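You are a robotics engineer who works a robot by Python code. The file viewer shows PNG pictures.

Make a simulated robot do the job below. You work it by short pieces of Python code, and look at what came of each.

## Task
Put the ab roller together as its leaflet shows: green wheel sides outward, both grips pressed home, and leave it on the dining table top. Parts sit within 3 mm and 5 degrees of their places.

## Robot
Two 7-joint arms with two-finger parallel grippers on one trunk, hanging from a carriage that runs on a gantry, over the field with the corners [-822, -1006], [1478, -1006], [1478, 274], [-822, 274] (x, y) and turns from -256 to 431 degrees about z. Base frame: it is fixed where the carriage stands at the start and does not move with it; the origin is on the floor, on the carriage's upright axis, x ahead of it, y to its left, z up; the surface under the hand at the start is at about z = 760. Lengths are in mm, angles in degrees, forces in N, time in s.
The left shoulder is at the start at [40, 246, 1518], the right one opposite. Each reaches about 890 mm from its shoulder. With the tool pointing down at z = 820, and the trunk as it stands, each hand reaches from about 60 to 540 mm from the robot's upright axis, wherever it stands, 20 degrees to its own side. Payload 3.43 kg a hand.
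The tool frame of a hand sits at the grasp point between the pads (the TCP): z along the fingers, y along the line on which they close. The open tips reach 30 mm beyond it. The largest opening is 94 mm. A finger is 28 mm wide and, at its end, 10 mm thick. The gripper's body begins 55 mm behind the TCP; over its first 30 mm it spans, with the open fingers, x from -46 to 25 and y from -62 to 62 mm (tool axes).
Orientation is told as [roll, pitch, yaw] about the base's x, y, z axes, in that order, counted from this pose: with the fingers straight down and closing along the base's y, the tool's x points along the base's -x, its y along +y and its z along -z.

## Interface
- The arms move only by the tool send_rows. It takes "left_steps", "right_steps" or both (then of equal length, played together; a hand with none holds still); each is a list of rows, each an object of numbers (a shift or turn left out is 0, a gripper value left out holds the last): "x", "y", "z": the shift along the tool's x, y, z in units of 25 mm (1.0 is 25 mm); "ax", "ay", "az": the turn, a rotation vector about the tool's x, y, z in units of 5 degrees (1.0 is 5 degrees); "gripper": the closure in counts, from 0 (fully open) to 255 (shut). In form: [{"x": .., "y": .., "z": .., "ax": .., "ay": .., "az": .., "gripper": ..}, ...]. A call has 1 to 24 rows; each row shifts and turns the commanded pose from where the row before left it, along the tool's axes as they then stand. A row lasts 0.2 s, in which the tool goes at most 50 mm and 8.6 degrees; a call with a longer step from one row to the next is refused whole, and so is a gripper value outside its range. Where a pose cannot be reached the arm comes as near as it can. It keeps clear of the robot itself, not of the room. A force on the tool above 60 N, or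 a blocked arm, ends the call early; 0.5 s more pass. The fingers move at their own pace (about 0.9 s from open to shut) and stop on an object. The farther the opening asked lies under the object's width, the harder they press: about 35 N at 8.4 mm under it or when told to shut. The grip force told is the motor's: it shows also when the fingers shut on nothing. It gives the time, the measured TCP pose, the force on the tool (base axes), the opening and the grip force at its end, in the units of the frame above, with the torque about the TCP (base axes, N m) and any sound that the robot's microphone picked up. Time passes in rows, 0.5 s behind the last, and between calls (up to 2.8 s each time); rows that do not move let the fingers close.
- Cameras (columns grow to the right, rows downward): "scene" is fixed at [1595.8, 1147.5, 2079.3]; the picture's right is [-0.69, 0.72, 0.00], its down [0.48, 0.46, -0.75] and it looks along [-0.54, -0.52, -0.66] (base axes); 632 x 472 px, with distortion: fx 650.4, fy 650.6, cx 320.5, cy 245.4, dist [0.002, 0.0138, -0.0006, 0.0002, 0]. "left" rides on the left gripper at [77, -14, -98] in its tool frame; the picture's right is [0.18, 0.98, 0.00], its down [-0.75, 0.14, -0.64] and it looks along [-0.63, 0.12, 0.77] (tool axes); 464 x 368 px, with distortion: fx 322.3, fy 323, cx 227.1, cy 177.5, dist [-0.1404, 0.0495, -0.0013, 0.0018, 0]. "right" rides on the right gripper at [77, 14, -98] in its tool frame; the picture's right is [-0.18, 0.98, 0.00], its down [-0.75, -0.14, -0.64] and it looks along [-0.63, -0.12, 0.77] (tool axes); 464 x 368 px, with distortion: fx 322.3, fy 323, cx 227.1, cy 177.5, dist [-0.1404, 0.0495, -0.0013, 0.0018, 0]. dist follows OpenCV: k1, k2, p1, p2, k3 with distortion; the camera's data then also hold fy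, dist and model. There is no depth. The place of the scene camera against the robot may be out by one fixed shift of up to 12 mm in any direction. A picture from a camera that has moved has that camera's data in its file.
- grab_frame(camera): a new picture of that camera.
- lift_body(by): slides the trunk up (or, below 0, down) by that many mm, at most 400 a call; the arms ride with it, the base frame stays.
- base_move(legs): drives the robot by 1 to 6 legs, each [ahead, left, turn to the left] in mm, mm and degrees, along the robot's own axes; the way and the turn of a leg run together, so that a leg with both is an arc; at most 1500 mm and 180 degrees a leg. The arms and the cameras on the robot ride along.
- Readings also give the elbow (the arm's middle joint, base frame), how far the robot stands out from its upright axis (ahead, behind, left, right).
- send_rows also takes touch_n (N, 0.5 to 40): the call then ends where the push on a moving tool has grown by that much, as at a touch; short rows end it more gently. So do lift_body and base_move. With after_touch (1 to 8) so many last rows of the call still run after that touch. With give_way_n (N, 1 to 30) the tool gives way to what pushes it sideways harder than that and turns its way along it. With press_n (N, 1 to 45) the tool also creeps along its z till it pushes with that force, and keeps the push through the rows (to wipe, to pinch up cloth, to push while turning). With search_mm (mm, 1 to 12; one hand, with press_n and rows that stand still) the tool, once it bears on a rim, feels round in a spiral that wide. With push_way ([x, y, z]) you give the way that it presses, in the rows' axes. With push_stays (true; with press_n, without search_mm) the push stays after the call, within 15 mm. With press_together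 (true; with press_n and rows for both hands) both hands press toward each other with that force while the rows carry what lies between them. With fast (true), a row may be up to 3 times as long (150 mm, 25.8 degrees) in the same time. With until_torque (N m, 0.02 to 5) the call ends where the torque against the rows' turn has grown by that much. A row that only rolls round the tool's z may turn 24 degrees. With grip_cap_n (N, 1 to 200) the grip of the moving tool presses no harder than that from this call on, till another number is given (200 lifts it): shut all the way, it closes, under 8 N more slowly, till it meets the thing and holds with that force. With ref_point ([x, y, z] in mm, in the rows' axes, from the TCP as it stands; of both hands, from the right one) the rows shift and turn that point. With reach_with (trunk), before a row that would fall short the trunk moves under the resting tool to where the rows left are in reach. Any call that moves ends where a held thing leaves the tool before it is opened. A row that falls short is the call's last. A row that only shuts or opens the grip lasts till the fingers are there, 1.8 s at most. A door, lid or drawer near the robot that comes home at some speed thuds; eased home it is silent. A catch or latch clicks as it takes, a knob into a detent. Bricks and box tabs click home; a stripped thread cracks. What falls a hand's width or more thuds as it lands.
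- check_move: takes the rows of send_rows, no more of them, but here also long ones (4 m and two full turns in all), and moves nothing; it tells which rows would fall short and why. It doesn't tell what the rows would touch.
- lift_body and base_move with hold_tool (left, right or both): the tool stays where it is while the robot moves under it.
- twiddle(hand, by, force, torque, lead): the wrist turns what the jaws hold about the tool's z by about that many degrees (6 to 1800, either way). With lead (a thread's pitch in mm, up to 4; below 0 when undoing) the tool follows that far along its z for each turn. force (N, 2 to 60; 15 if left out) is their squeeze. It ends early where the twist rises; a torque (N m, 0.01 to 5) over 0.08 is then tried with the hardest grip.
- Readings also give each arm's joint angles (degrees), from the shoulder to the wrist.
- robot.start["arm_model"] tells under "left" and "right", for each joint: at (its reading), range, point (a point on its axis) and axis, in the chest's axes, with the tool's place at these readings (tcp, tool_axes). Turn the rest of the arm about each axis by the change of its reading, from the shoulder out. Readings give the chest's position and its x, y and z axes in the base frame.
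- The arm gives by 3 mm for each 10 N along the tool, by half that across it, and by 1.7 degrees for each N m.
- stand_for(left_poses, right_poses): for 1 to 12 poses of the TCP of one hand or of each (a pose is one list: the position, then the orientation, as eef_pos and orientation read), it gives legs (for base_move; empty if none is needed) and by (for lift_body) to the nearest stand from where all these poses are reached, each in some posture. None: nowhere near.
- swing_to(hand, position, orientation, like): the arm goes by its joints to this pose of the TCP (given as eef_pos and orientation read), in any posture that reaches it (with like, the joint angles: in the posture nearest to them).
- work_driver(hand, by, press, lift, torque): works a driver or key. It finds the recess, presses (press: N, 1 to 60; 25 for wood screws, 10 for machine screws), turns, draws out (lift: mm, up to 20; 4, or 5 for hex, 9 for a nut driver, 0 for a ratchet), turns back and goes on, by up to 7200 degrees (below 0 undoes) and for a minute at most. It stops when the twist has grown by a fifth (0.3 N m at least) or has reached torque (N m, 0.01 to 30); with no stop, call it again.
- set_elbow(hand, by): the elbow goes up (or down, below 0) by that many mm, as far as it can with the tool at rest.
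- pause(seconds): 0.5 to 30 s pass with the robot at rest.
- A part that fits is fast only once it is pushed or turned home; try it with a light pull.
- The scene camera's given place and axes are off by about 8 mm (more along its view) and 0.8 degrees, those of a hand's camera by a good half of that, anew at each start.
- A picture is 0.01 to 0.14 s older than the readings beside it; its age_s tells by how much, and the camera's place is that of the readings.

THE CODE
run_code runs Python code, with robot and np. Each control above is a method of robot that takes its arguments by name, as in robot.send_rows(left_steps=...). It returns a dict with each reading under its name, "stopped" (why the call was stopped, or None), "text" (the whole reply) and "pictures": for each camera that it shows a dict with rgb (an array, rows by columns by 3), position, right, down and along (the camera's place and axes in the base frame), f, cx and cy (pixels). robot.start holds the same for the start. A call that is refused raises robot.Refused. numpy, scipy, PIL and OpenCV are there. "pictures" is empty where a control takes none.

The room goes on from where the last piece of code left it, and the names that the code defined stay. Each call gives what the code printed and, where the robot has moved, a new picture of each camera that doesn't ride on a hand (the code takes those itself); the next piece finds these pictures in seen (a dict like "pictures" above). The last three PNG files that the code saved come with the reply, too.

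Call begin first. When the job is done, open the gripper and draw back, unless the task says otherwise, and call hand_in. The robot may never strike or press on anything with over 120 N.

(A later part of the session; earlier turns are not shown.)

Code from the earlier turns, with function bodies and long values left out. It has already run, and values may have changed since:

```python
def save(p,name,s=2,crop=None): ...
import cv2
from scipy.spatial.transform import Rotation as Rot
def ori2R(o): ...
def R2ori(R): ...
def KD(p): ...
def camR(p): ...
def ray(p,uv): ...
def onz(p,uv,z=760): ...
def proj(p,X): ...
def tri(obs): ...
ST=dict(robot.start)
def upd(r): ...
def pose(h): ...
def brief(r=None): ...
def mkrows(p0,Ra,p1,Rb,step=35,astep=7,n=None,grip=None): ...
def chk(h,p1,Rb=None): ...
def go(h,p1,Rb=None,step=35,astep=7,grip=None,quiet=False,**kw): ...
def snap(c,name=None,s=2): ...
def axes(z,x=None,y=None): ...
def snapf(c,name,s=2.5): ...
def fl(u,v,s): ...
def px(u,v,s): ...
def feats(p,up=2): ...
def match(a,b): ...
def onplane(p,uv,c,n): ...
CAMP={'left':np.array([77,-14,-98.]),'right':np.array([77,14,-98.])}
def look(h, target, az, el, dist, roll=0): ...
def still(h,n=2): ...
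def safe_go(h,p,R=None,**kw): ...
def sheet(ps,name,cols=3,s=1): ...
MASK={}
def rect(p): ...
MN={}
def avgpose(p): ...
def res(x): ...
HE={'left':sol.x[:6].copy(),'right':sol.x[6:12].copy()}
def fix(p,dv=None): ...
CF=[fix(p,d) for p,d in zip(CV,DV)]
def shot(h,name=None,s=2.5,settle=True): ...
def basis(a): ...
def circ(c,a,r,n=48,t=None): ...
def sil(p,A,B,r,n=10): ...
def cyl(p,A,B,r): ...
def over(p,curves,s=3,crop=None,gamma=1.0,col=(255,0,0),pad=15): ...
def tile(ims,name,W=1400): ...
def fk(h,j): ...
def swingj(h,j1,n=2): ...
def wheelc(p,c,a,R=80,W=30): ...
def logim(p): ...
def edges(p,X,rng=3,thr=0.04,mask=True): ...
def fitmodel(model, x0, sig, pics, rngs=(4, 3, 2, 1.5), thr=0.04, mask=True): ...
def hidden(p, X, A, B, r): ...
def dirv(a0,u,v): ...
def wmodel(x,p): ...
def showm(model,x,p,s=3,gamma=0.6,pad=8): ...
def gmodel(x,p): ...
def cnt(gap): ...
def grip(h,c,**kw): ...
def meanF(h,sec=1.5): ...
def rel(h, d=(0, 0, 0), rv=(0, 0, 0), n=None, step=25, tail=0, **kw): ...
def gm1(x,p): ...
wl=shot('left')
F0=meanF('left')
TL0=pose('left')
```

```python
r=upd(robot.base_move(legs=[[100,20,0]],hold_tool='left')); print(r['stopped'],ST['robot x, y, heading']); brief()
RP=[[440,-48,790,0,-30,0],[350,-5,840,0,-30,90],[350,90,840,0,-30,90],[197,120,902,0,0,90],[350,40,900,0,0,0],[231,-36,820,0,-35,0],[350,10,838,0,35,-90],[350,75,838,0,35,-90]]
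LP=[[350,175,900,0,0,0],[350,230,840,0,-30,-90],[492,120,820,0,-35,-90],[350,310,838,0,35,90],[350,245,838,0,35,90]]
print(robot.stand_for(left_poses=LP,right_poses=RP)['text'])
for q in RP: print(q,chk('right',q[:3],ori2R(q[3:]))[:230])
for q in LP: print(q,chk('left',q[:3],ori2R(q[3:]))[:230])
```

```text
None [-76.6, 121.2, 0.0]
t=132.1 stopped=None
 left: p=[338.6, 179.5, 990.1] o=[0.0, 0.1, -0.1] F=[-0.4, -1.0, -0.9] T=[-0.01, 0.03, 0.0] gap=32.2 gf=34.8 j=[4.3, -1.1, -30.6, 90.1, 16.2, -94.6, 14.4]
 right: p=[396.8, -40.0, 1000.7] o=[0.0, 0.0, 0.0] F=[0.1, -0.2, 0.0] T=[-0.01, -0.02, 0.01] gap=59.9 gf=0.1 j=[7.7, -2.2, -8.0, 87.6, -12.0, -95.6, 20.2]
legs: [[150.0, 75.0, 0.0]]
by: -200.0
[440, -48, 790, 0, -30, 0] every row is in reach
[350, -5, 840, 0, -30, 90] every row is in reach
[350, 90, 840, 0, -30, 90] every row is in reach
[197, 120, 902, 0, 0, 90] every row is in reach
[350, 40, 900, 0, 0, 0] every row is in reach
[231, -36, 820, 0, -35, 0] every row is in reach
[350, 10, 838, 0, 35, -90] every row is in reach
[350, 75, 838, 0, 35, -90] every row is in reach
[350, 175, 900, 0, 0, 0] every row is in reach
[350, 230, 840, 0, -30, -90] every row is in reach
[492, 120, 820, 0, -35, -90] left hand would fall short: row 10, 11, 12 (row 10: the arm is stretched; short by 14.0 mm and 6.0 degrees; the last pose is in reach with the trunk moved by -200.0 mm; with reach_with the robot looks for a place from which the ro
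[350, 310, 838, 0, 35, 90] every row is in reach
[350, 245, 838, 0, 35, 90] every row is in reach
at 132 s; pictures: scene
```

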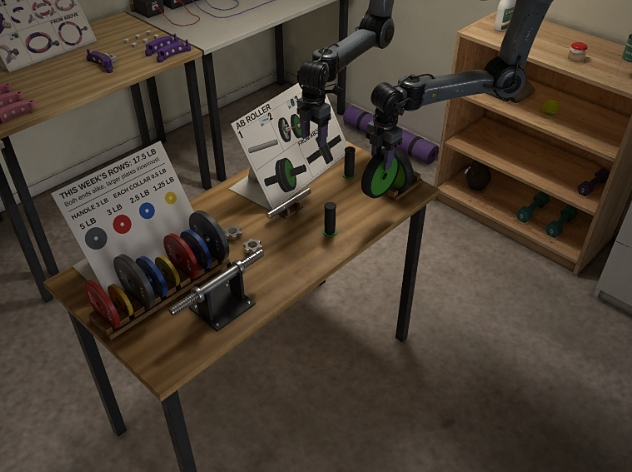

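```python
def amodel(x,p):
    A=np.array([414.8,x[0],x[1]]);B=np.array([594.8,x[2],x[3]])
    return [(X,None) for X in sil(p,A+(B-A)*0.04,B-(B-A)*0.04,x[4],30)]
AV=[CF[i] for i in(0,1,2,3,4,6,7,10,12,13,14,17)]
xa=fitmodel(amodel,[-48,788,-47,788,11],[3,3,3,3,1],AV,rngs=(2.5,2,1.5)); print(xa)
print('post',tri([(CF[0],(258.3,82.2)),(CF[12],(294.5,20))]),'base corner',onz(CF[0],(241,68.5),764))
grip('right',cnt(38))
Ra=ori2R([0,-30,0])
safe_go('right',[415,-45,880],Ra,step=25); 
a1=shot('right'); brief()
xa2=fitmodel(amodel,xa,[3,3,3,3,1],AV+[a1],rngs=(2.5,2,1.5)); print(xa2)
tile([over(a1,cyl(a1,[414.8,xa[0],xa[1]],[594.8,xa[2],xa[3]],11),2.5,None,0.8)],'o.png')
```

```text
n 613 med 0.23
[-46.8 789.  -46.3 789.3  11.2]
post (array([470.5,  -3.9, 841.8]), [0.5, 0.5]) base corner [463.7 -24.2 764. ]
right gap 37.7 gf 0.1 F [-0.6, -0.6, 0.2] None
right at [415.8 -46.1 881.3] [-0.3, -29.9, 0.0] err [ 0.8 -1.1  1.3] 0.32 F [0.0, -0.7, 0.3] gap 37.7
t=135.4 stopped=None
 left: p=[339.1, 179.6, 989.8] o=[0.0, 0.1, -0.1] F=[0.1, 0.3, -1.8] T=[0.04, -0.01, 0.02] gap=32.2 gf=34.9 j=[4.3, -1.1, -30.6, 90.1, 16.2, -94.6, 14.3]
 right: p=[415.4, -45.1, 879.6] o=[-0.2, -29.9, 0.0] F=[0.0, 0.9, 0.6] T=[-0.01, 0.03, 0.02] gap=37.7 gf=0.1 j=[3.2, 10.9, -29.2, 74.2, 6.1, -45.7, 26.2]
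n 670 med 0.25
[-47.1 788.4 -46.7 788.4  11.2]
at 135 s; pictures: scene, o.png
```

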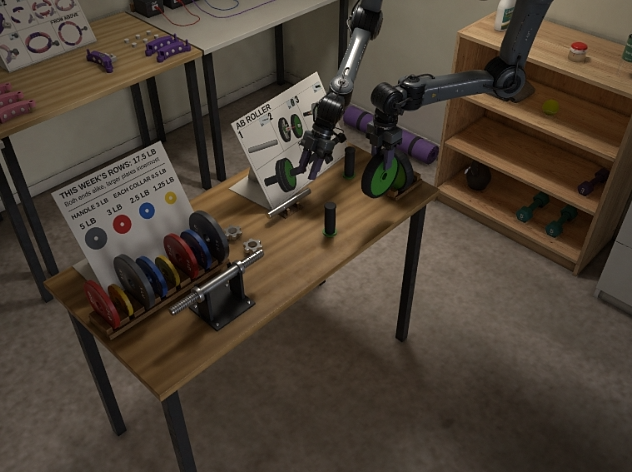

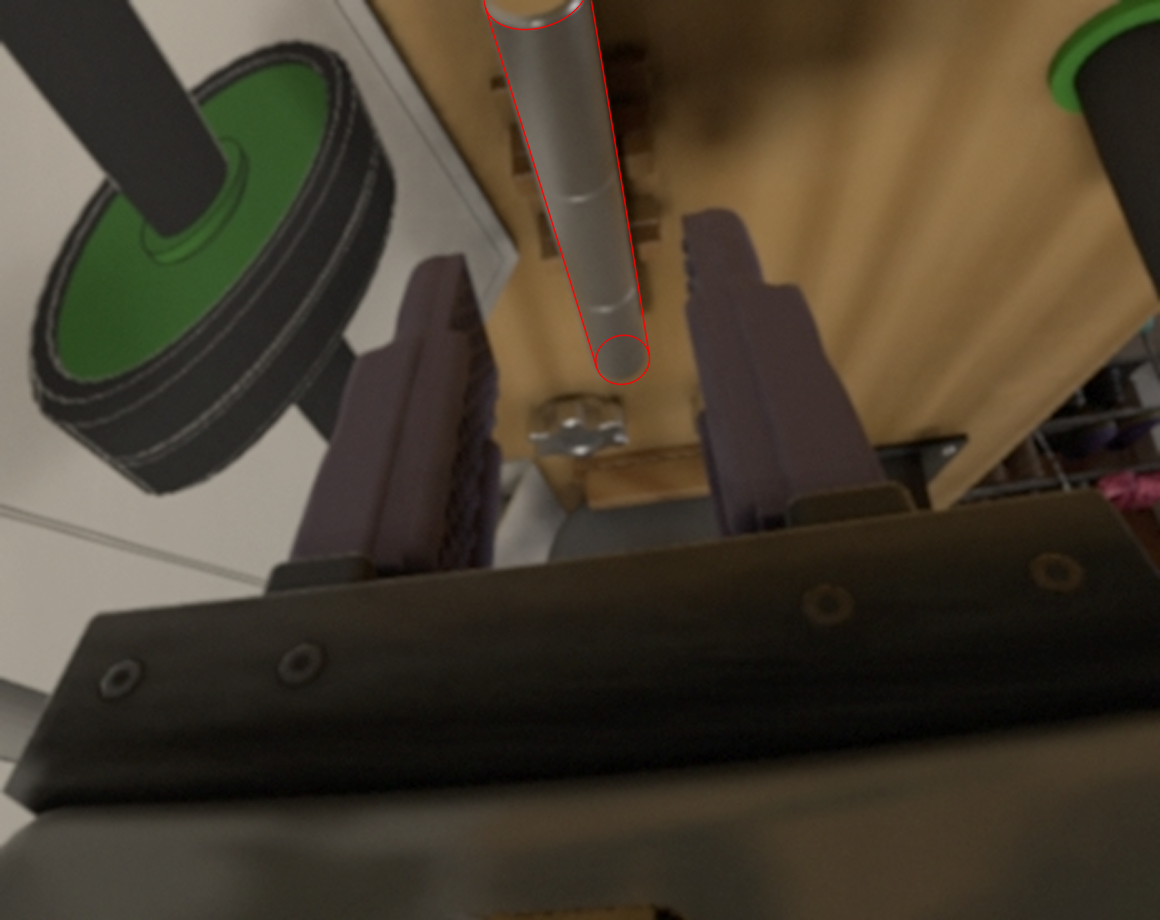

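```python
safe_go('right',[432,-47,830],Ra,step=20)
go('right',[432,-47,798.5],Ra,step=5,touch_n=5)
F0=meanF('right'); TR0=pose('right'); print(F0,TR0[0]); a2=shot('right')
tile([over(a2,cyl(a2,[414.8,-47,788.4],[594.8,-46.7,788.4],11),2.,None,0.8)],'o.png'); brief()
```

```text
right at [430.3 -47.5 831.7] [0.2, -30.2, -0.1] err [-1.7 -0.5  1.7] 0.26 F [-1.0, -0.8, 0.2] gap 37.7
right at [431.8 -47.2 797.4] [-0.3, -29.8, 0.1] err [-0.2 -0.2 -1.1] 0.33 F [0.5, -1.3, 0.2] gap 37.7
[-0.3 -0.1 -0.1] [431.8 -47.  797.6]
t=140.4 stopped=None
 left: p=[339.0, 179.6, 989.8] o=[0.0, 0.1, -0.1] F=[-1.9, 0.6, -1.3] T=[0.05, 0.04, 0.03] gap=32.2 gf=35.4 j=[4.3, -1.1, -30.6, 90.1, 16.2, -94.6, 14.3]
 right: p=[431.9, -47.0, 797.7] o=[-0.3, -29.8, 0.1] F=[0.4, -1.2, 0.1] T=[-0.02, 0.02, 0.03] gap=37.7 gf=0.1 j=[14.1, 3.6, -29.5, 43.1, 5.4, -27.6, 26.8]
at 140 s; pictures: scene, o.png
```

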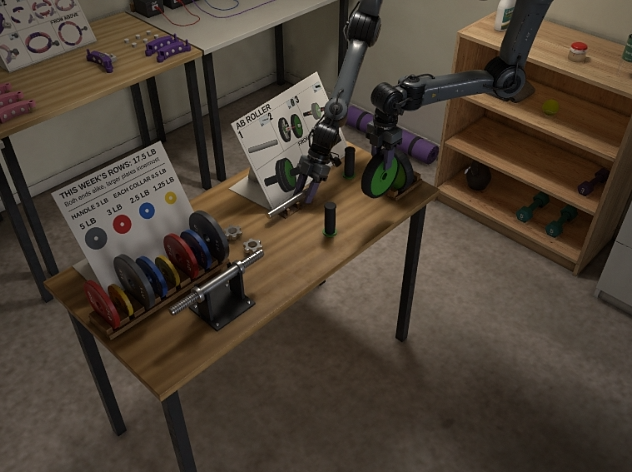

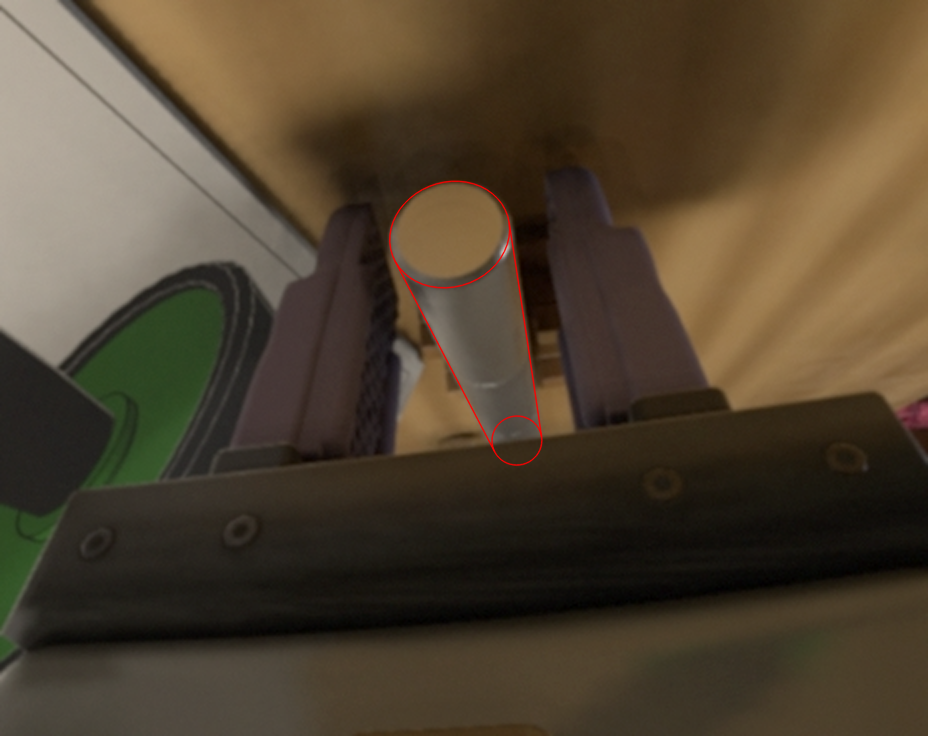

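```python
grip('right',255)
print(meanF('right'),ST['right_ft_torque']); a3=shot('right'); TR1=pose('right')
AXR=[TR0[1].T@(np.array(q)-TR0[0]) for q in([414.8,-47,788.4],[594.8,-46.7,788.4])]; print(AXR)
rel('right',[0,0,10],n=5)
print(meanF('right'),ST['right_ft_torque'],ST['right_finger_gap']); a4=shot('right')
def inhand(p,pts): return [p['tcp']+p['Rt']@q for q in pts]
tile([over(p,cyl(p,*inhand(p,AXR),11),3,(150,60,340,240),0.8) for p in(a3,a4)],'o.png'); brief()
```

```text
right gap 24.9 gf 35.2 F [2.2, -0.3, 0.1] None
[-0.1  0.4 -0. ] [0.01, 0.0, -0.01]
[array([19.3,  0. , -0.5]), array([-136.9,    0.5,   89. ])]
right at [432.4, -46.3, 806.5] [-0.2, -29.7, 0.1] F [0.2, 0.4, -0.8] T [0.01, 0.06, 0.05] gap 24.9 stop: None
[ 0.1  0.3 -0.9] [0.0, 0.04, -0.01] 24.9
t=146.7 stopped=None
 left: p=[339.0, 179.6, 989.8] o=[0.0, 0.1, -0.1] F=[0.3, -0.2, -1.9] T=[-0.05, 0.0, 0.02] gap=32.2 gf=34.9 j=[4.3, -1.1, -30.6, 90.1, 16.2, -94.6, 14.3]
 right: p=[432.7, -45.4, 808.4] o=[-0.2, -29.8, 0.0] F=[-0.2, 0.8, -0.4] T=[-0.02, 0.0, 0.0] gap=24.9 gf=35.0 j=[12.6, 4.6, -29.3, 47.4, 5.3, -30.2, 26.5]
at 147 s; pictures: scene, o.png
```

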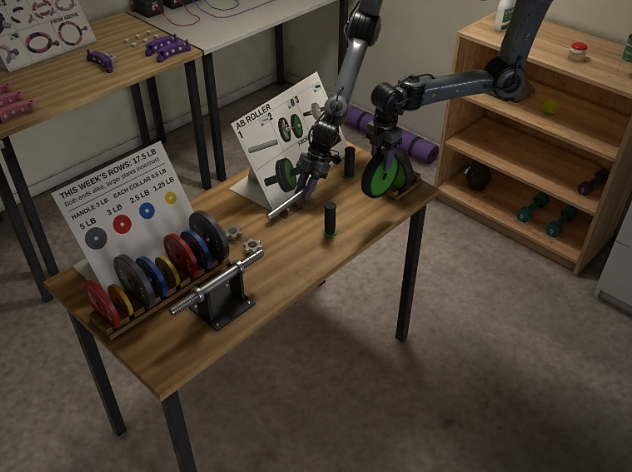

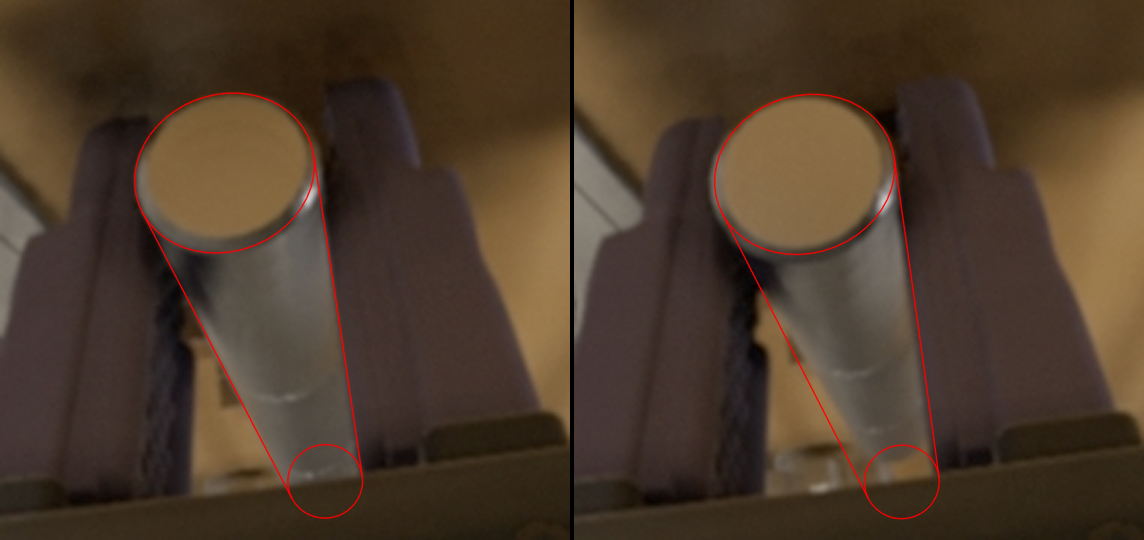

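```python
def meanFT(h,n=10):
    F=[];T=[]
    for i in range(n):
        r=upd(robot.pause(seconds=0.5)); F.append(r.get(h+'_mean force',r[h+'_contact_force']));T.append(r[h+'_ft_torque'])
    F,T=np.mean(F,0),np.mean(T,0); print(h,'F',F.round(2).tolist(),'T',T.round(3).tolist()); return F,T
meanFT('right',12); meanFT('left',8)
a5=shot('right')
def axm(x,p):
    A=x[:3];a=dirv([1,0,0],x[3],x[4]); 
    return [(X,None) for X in sil(p,A+a*12,A+a*130,11.2,20)]+[(circ(A,a,11.2,30),None)]+[(X,((X-c)@(p['position']-c-a*((p['position']-c)@a))>0.75*11*np.linalg.norm(p['position']-c-a*((p['position']-c)@a)))) for c in(A+a*60,A+a*120) for X in [circ(c,a,11.2,60)]]
xx=fitmodel(axm,[415,-46.5,800,0,6],[2,2,3,2,5],[a5],mask=False); print(xx,dirv([1,0,0],xx[3],xx[4]).round(3).tolist())
tile([showm(axm,xx,a5,4,0.8,30)],'o.png')
```

```text
right F [0.13, 0.24, -0.41] T [0.01, -0.005, 0.006]
left F [-0.01, -0.09, -1.39] T [-0.005, -0.006, -0.001]
n 72 med 0.22
[418.4 -46.3 798.5   0.2   6. ] [0.995, -0.003, -0.103]
at 157 s; pictures: scene, o.png
```

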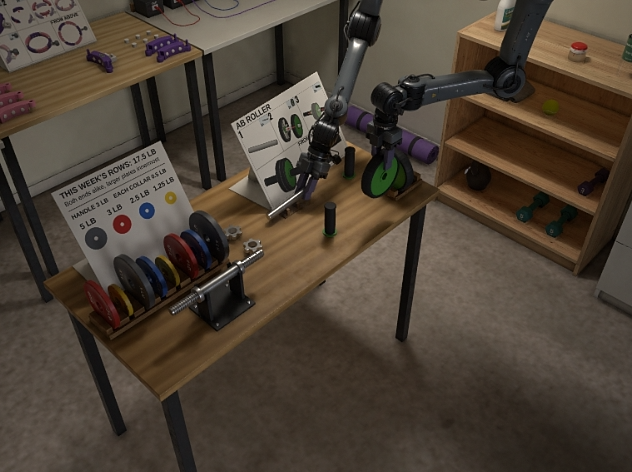

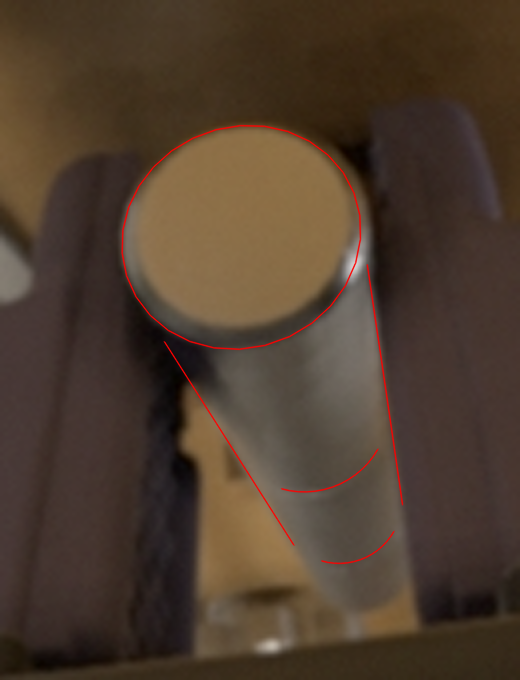

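```python
rel('right',[0,0,-9],n=6)
meanFT('right',3)
p=CF[0]
def toolpt(p,uv,y):
    o,d=ray(p,uv); o=p['Rt'].T@(o-p['tcp']); d=p['Rt'].T@d; return o+d*(y-o[1])/d[1]
for n_,uv,y in[('tip near',px(839,307,2.5),47),('tip far',px(790,416,2.5),47),('rail near',px(858,395,2.5),45.5),('rail far',px(807,492,2.5),45.5),('L tip near',px(314,217,2.5),-47),('L tip far',px(316,350,2.5),-47),('L rail near',px(285,300,2.5),-45.5),('L rail far',px(294,420,2.5),-45.5)]:
    print(n_,toolpt(p,uv,y))
tile([over(p,[],6,(290,110,440,270),0.55),over(wl,[],6,(110,80,200,245),0.55)],'o.png',1500)
```

```text
right at [432.7, -47.1, 798.8] [-0.3, -29.9, 0.0] F [-0.4, 0.2, 0.5] T [-0.01, -0.01, -0.04] gap 24.9 stop: None
right F [0.16, -0.36, -0.51] T [0.007, 0.033, -0.013]
tip near [15.9 47.  25.1]
tip far [-9.5 47.  25.3]
rail near [12.5 45.5  2.9]
rail far [-9.8 45.5  3.4]
L tip near [ 14.  -47.   29.8]
L tip far [-14.5 -47.   30.5]
L rail near [ 11.4 -45.5   6.1]
L rail far [-14.1 -45.5   8.4]
at 160 s; pictures: scene, o.png
```

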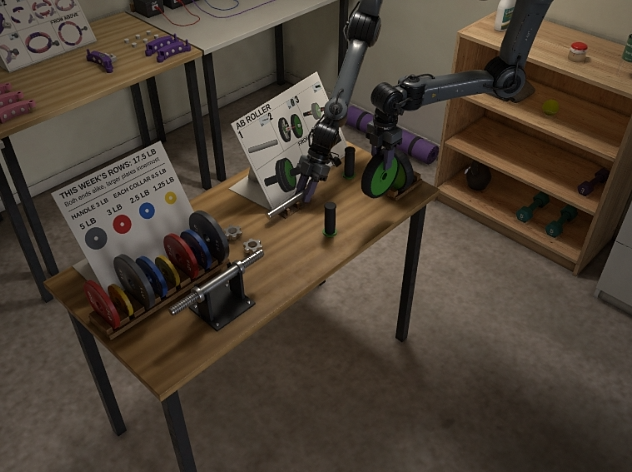

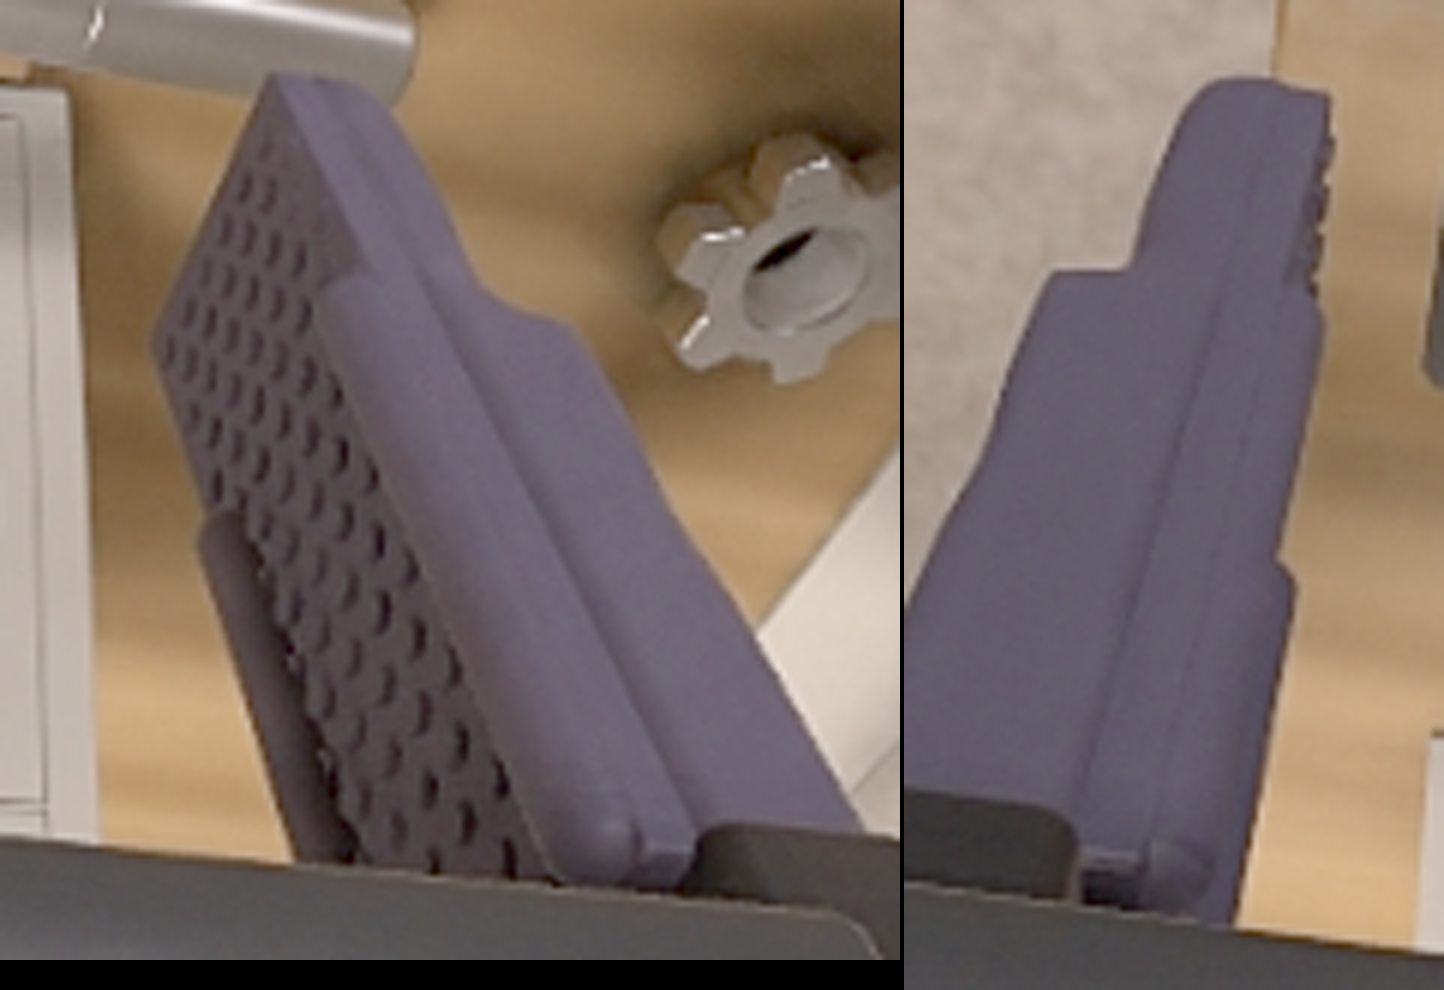

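```python
rel('right',[0,0,-3],n=6,touch_n=1.5)
meanFT('right',2)
grip('right',cnt(38))
Ra=ori2R([0,-25,0])
go('right',[429.5,-47,806.5],Ra,step=4,astep=2)
a2=shot('right')
def axm(x,p):
    A=x[:3];a=dirv([1,0,0],x[3],x[4]); 
    return [(X,None) for X in sil(p,A+a*12,A+a*130,11.1,20)]+[(circ(A,a,11.,30),None)]
xx=fitmodel(axm,[415,-47,788.4,0,0],[1,2,1,1,.3],[a2],mask=False); print(xx)
tile([showm(axm,xx,a2,3,0.8,50)],'o.png')
```

```text
right at [433.0, -46.2, 797.0] [-0.2, -29.8, 0.0] F [0.4, -0.1, 1.0] T [-0.02, 0.03, 0.01] gap 24.9 stop: stopped in row 6 (right hand): the force on the tool changed by as much as was asked; the commanded pose now lies on the row's line, as far along as the tool got
right F [0.12, -0.28, 0.32] T [0.005, 0.025, -0.005]
right gap 38.1 gf 0.1 F [0.4, 0.0, -0.4] None
right at [430.2 -46.6 807.8] [0.3, -25.3, -0.1] err [0.7 0.4 1.3] 0.41 F [0.4, 0.8, -1.0] gap 38.1
n 66 med 0.26
[413.8 -45.7 790.8  -0.1   0.1]
at 166 s; pictures: scene, o.png
```

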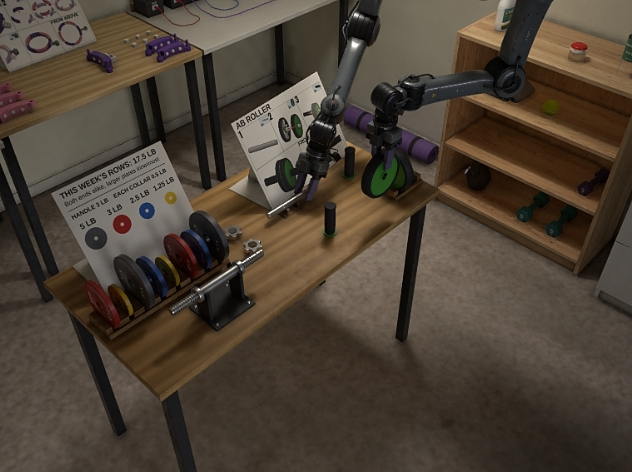

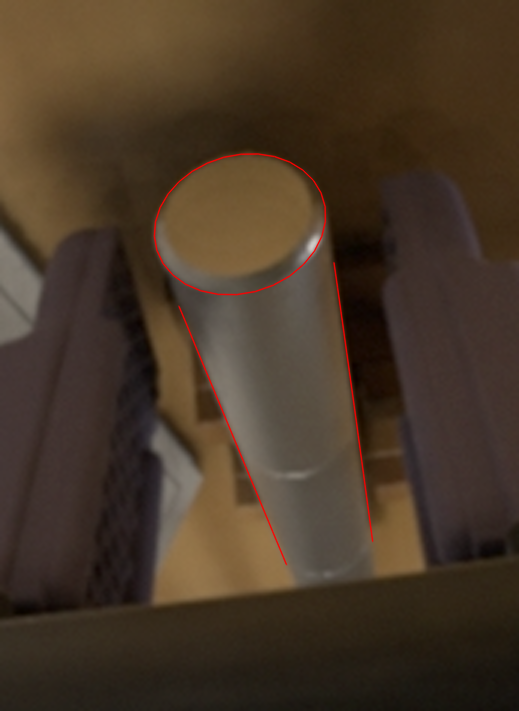

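```python
grip('right',255)
a3=shot('right')
AXR=[a3['Rt'].T@(np.array(q)-a3['tcp']) for q in([414.8,-46.5,789],[594.8,-46.5,789])]; print(AXR)
rel('right',[0,0,8],n=5)
meanFT('right',10); a4=shot('right')
def hview(p):
    # picture with the camera placed in the tool frame
    h=p['h']; R=MN[h][1]; q={k:v for k,v in p.items() if k not in('tcp','Rt')}
    q['position']=CAMP[h]+R@HE[h][:3]; R=R@Rot.from_rotvec(np.radians(HE[h][3:])).as_matrix(); q['right'],q['down'],q['along']=R.T; return q
tile([over(hview(p),cyl(hview(p),*AXR,11),3,(150,50,340,240),0.8) for p in(a3,a4)],'o.png'); brief()
```

```text
right gap 20.8 gf 35.3 F [-1.1, 0.1, -0.7] None
[array([22. , -0.3,  9.3]), array([-140.8,   -0.2,   86.2])]
right at [429.7, -48.0, 814.4] [0.3, -25.0, -0.1] F [0.4, 0.2, -1.1] T [0.02, 0.06, -0.01] gap 20.8 stop: None
right F [-0.0, 0.17, -1.45] T [-0.002, 0.1, -0.008]
t=174.7 stopped=None
 left: p=[338.9, 179.6, 989.8] o=[0.0, 0.1, -0.1] F=[-0.2, 0.5, -1.8] T=[0.02, 0.0, 0.0] gap=32.2 gf=35.2 j=[4.3, -1.1, -30.6, 90.1, 16.2, -94.6, 14.3]
 right: p=[429.8, -47.7, 814.3] o=[0.3, -25.0, -0.1] F=[-0.1, -0.6, -1.0] T=[0.04, 0.1, -0.01] gap=20.8 gf=35.3 j=[12.6, 5.0, -27.2, 50.3, 1.4, -36.9, 26.8]
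at 175 s; pictures: scene, o.png
```

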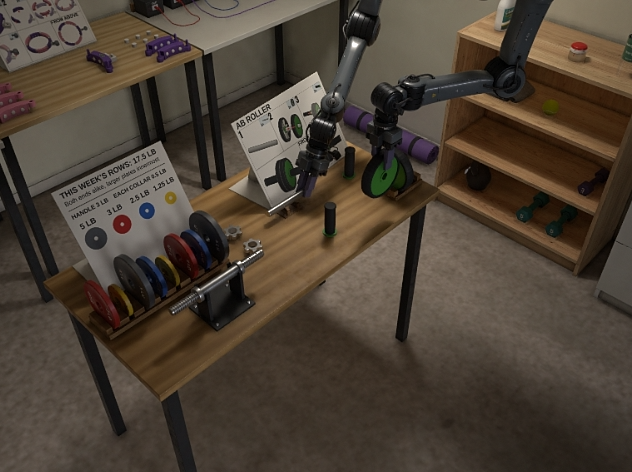

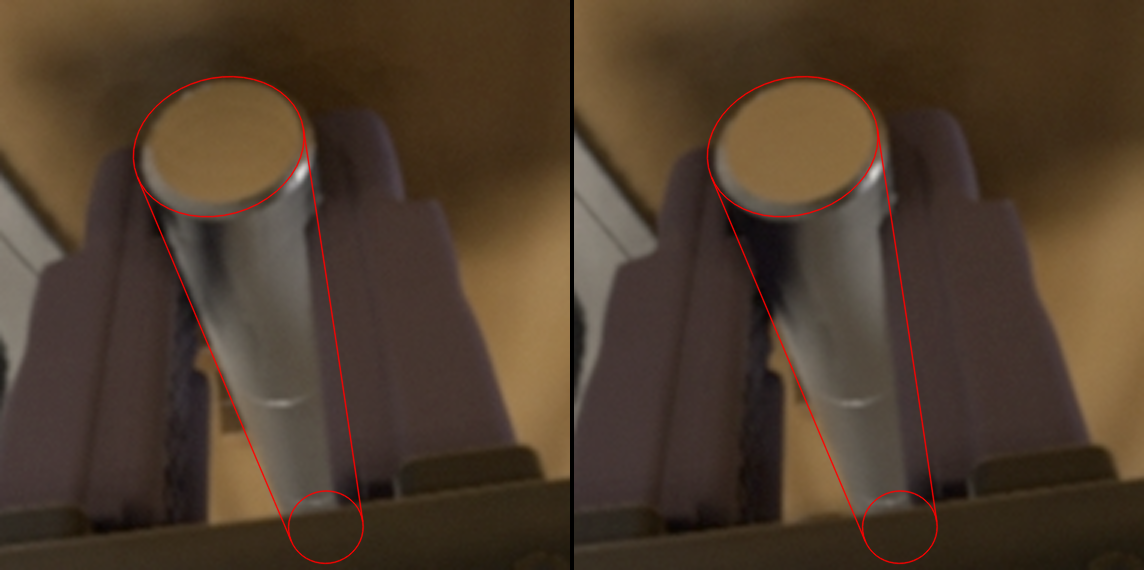

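```python
rel('right',[0,0,90],step=15)
safe_go('left',[350,186,903],ori2R([0,0,0]),step=15)
safe_go('right',[385,-30,915],ori2R([0,-25,30]),step=15,astep=5)
safe_go('right',[350,-20,925],ori2R([0,-25,90]),step=15,astep=5)
meanFT('right',3)
r1=shot('right'); l1=shot('left')
WL=np.array([0.3,-14,60.4])
def wheel_in(c,a): return [circ(c,a,11.1),circ(c,a,19.2),circ(c,a,62.4),circ(c+2*a,a,74.5)]
pL,RL=pose('left');pR,RR=pose('right')
cs=wheel_in(pL+RL@WL,RL[:,1])
tile([over(p,cs+cyl(p,*[pR+RR@q for q in AXR],11),2,None,0.7) for p in(r1,l1)],'o.png',1900); brief()
```

```text
right at [428.1, -46.6, 903.3] [0.3, -25.0, -0.1] F [-0.1, 0.3, -0.8] T [0.0, 0.05, -0.01] gap 20.8 stop: None
left at [350.8 184.8 903. ] [0.0, 0.3, -0.2] err [ 0.8 -1.2  0. ] 0.36 F [0.8, -0.4, -0.4] gap 32.2
right at [385.2 -30.7 917.8] [-0.1, -24.7, 30.1] err [ 0.2 -0.7  2.8] 0.32 F [-0.3, 0.1, -1.5] gap 20.8
right at [350.8 -20.5 923.9] [-0.1, -25.0, 89.9] err [ 0.8 -0.5 -1.1] 0.17 F [1.1, 0.3, -0.7] gap 20.8
right F [0.15, 0.0, -1.43] T [-0.11, -0.01, 0.01]
t=184.8 stopped=None
 left: p=[350.4, 185.1, 902.7] o=[0.0, 0.3, -0.1] F=[0.1, -0.6, -0.6] T=[0.0, 0.01, 0.01] gap=32.2 gf=35.1 j=[6.1, -5.4, -24.8, 72.0, 13.2, -79.7, 12.1]
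 right: p=[350.7, -20.9, 921.7] o=[-0.5, -25.4, 90.4] F=[1.0, -0.5, -1.4] T=[-0.1, 0.02, -0.04] gap=20.8 gf=34.9 j=[16.0, 20.5, -25.9, 70.5, -67.6, -36.7, -4.9]
at 185 s; pictures: scene, o.png
```

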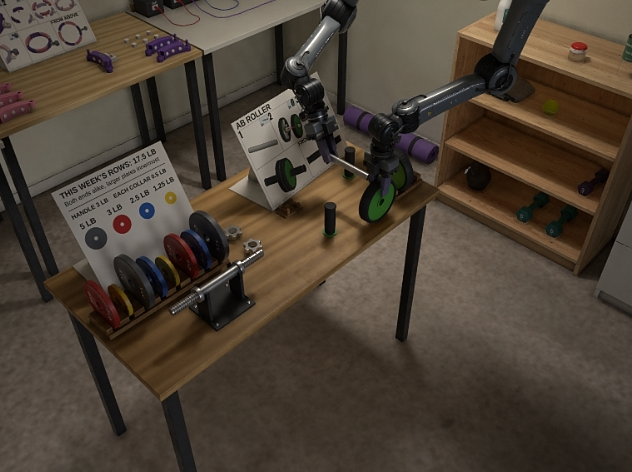

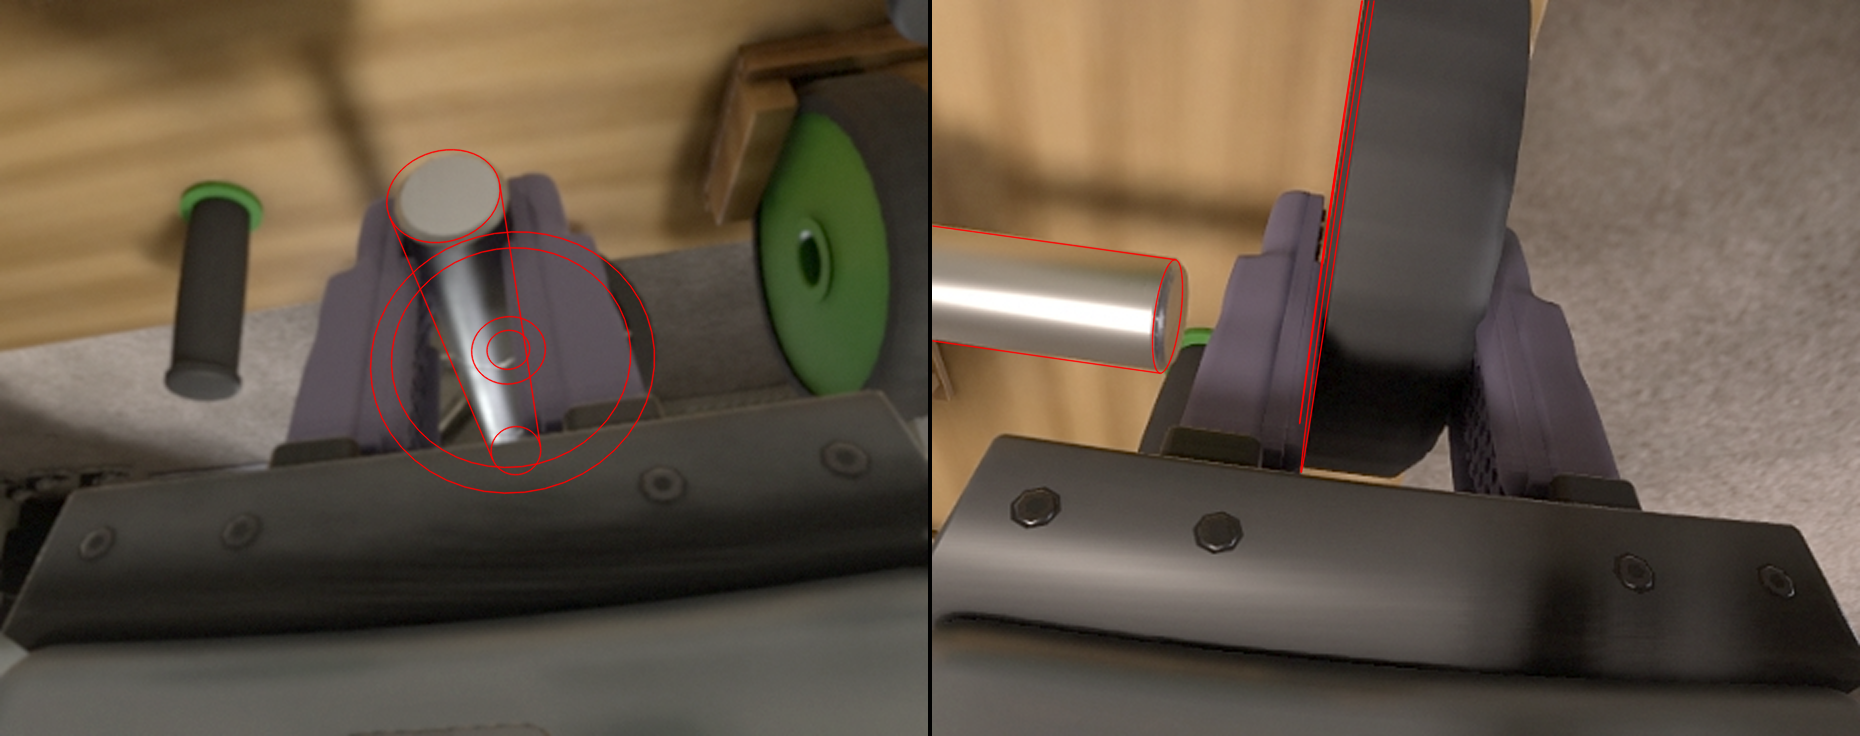

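```python
safe_go('right',[440,-20,925],ori2R([0,-25,88]),step=15)
r2=shot('right'); P2=pose('left')
safe_go('right',[275,-10,935],ori2R([0,-25,92]),step=15)
r3=shot('right'); P3=pose('left')
pL,RL=pose('left')
def wm2(x,p):
    c=x[:3];a=dirv([0,1,0],x[3],x[4])
    return [(X,None) for X in(circ(c,a,11.1,32),circ(c,a,19.2,32),circ(c,a,62.4,64))]
m=np.full((368,464),255,np.uint8)
cv2.fillPoly(m,[np.array([[0,238],[128,226],[160,130],[178,94],[195,75],[255,70],[285,85],[310,140],[338,196],[445,190],[464,215],[464,368],[0,368]])],0)
MASK_OPEN=dict(MASK); MASK['right']=m
c0=pL+RL@WL
xs=[fitmodel(wm2,[*c0,0,0],[3,1,3,.5,.5],ps) for ps in([r2],[r3],[r2,r3])]
print(c0,xs)
tile([over(p,[X for X,_ in wm2(xs[2],p)],4,'auto',0.5) for p in(r2,r3)],'o.png',1900); brief()
```

```text
right at [438.9 -19.6 926. ] [0.2, -24.9, 87.8] err [-1.1  0.4  1. ] 0.24 F [-0.2, -0.8, -0.3] gap 20.8
right at [276.5 -10.4 935.7] [-0.1, -25.2, 92.1] err [ 1.5 -0.4  0.7] 0.23 F [0.3, 0.5, -1.7] gap 20.8
n 93 med 0.34
n 20 med 0.19
n 114 med 0.3
[349.9 171.1 842.3] [array([348.5, 170.1, 841.8,  -0. ,   1.5]), array([349.1, 170.6, 840.9,  -0.2,   0.5]), array([348.5, 170. , 841.8,  -0. ,   1.4])]
t=190.0 stopped=None
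 left: p=[350.5, 185.1, 902.7] o=[0.0, 0.3, -0.1] F=[-0.3, -0.3, -1.4] T=[0.03, 0.01, -0.02] gap=32.2 gf=35.2 j=[6.1, -5.4, -24.8, 72.0, 13.2, -79.6, 12.1]
 right: p=[276.0, -9.4, 936.2] o=[-0.1, -25.2, 92.1] F=[0.5, 0.3, -1.0] T=[-0.1, 0.02, 0.01] gap=20.8 gf=35.5 j=[5.1, 24.5, -25.7, 87.5, -69.5, -39.2, 1.9]
at 190 s; pictures: scene, o.png
```

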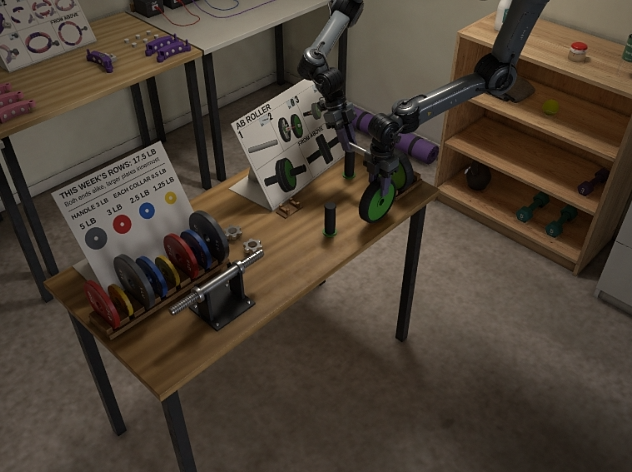

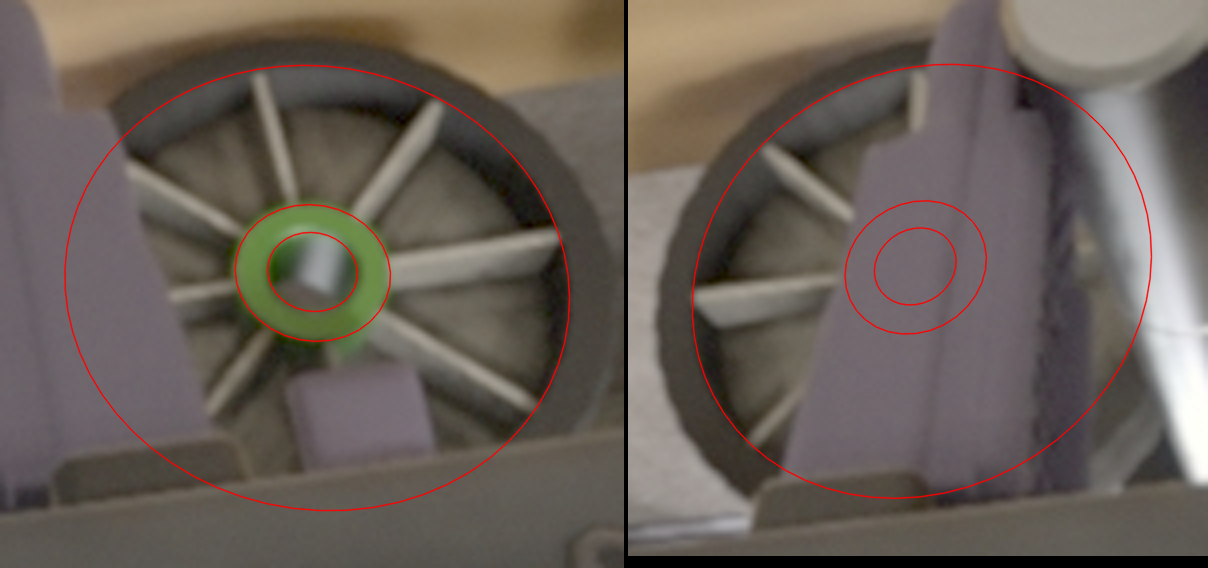

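```python
AXR=[np.array([22.,0,9.3]),np.array([-140.8,0,86.2])]
def best(h):
    p=snap(h); pt,Rt=pose(h)
    Rc=camR(p)@MN[h][1].T; R=Rot.from_matrix([Rt,Rc]).mean().as_matrix()
    pc=p['position']-R@(CAMP[h]+[0,0,-0.5])
    return 0.6*pt+0.4*pc,R
RA=ori2R([0,-25.3,90])
tipT=np.array([349.3,163,842.])
safe_go('right',[349,-15,900],RA,step=15)
safe_go('right',tipT-RA@AXR[1],RA,step=10)
still('right')
pR,RR=best('right'); pL,RL=best('left')
print('tip',pR+RR@AXR[1],'dir',(RR@(AXR[1]-AXR[0])/180).round(4).tolist(),'bore',pL+RL@WL,RL[:,1].round(4).tolist())
l2=shot('left')
def tipm(x,p):
    T=x[:3];a=dirv([0,1,0],x[3],x[4])
    return [(X,None) for X in sil(p,T-a*70,T-a*4,11.0,30)]
t0=pR+RR@AXR[1]
xt=fitmodel(tipm,[*t0,0,0],[1.5,.1,1.5,.5,.5],[l2],mask=False); print(xt)
tile([over(l2,cyl(l2,pR+RR@AXR[0],t0,11)+wheel_in(pL+RL@WL,RL[:,1]),4,(20,20,280,240),0.7)],'o.png'); brief()
```

```text
right at [349.1 -15.2 899.7] [0.1, -25.0, 90.0] err [ 0.1 -0.2 -0.3] 0.32 F [-0.4, -0.3, -1.2] gap 20.8
right at [349.4  -2.7 858.5] [-0.2, -25.0, 90.2] err [ 0.1 -1.6 -1.3] 0.37 F [0.4, 1.4, -1.2] gap 20.8
tip [348.  162.2 840.8] dir [-0.0016, 1.0002, -0.0061] bore [349.4 171.8 841.7] [0.0014, 1.0, -0.0]
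n 51 med 0.23
[351.6 162.2 835.7   0.3   0.1]
t=194.0 stopped=None
 left: p=[350.4, 185.0, 902.7] o=[0.0, 0.3, -0.1] F=[-0.2, 0.3, -0.1] T=[0.0, 0.0, 0.0] gap=32.2 gf=34.4 j=[6.1, -5.5, -24.8, 72.0, 13.2, -79.6, 12.1]
 right: p=[348.9, -3.3, 859.1] o=[-0.3, -25.6, 90.2] F=[-0.8, -0.6, -1.2] T=[-0.12, 0.04, -0.01] gap=20.8 gf=34.7 j=[18.6, 16.2, -31.7, 55.4, -55.7, -31.3, -16.1]
at 194 s; pictures: scene, o.png
```

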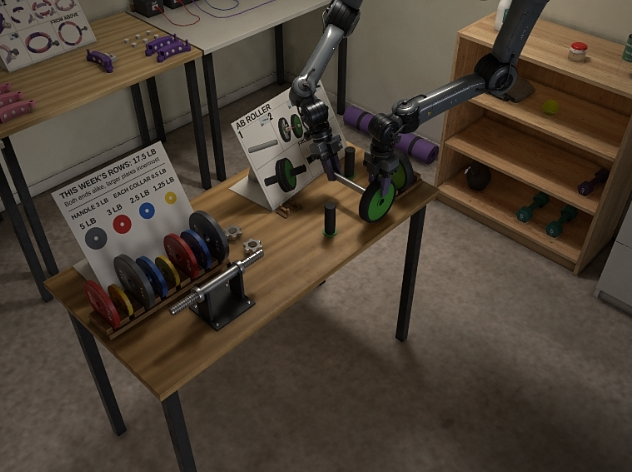

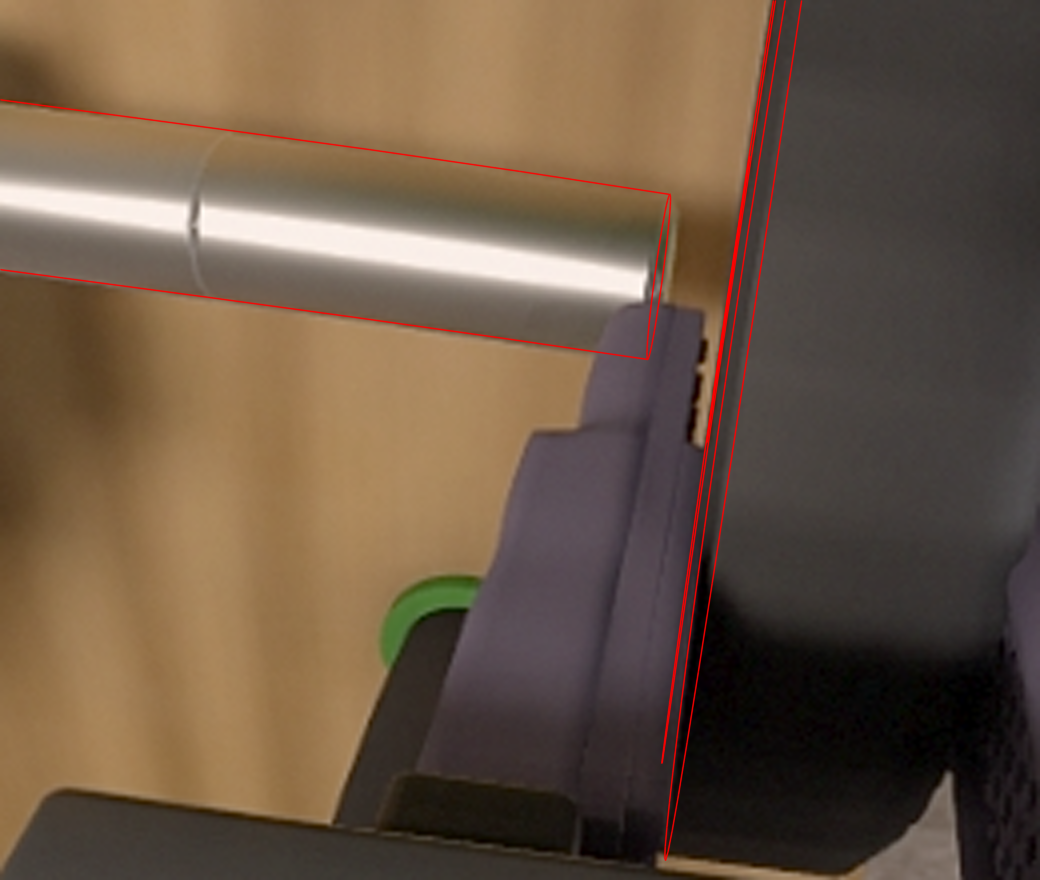

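```python
rel('right',[0.7,3,0.2],rv=[0.3,0,0],n=3)
F0,T0=meanFT('right',2)
r=rel('right',[0,14,0],n=14,touch_n=3)
meanFT('right',2); meanFT('left',2)
pR,RR=best('right'); print('tip',pR+RR@AXR[1])
l2=shot('left'); tile([over(l2,[],3,(20,20,280,240),0.7)],'o.png')
```

```text
right at [350.0, 0.6, 859.5] [-0.3, -25.6, 90.2] F [-0.4, -0.1, -1.5] T [-0.11, 0.03, 0.01] gap 20.8 stop: None
right F [-0.08, 0.02, -1.08] T [-0.105, -0.01, 0.01]
right at [350.5, 13.0, 859.4] [-0.3, -25.5, 90.1] F [-1.4, -0.9, -2.4] T [-0.31, -0.03, -0.03] gap 20.8 stop: None
right F [-0.12, -0.5, -2.92] T [-0.355, -0.01, 0.0]
left F [-0.12, 0.4, 0.2] T [-0.01, 0.0, 0.025]
tip [349.5 177.7 842.3]
at 202 s; pictures: scene, o.png
```

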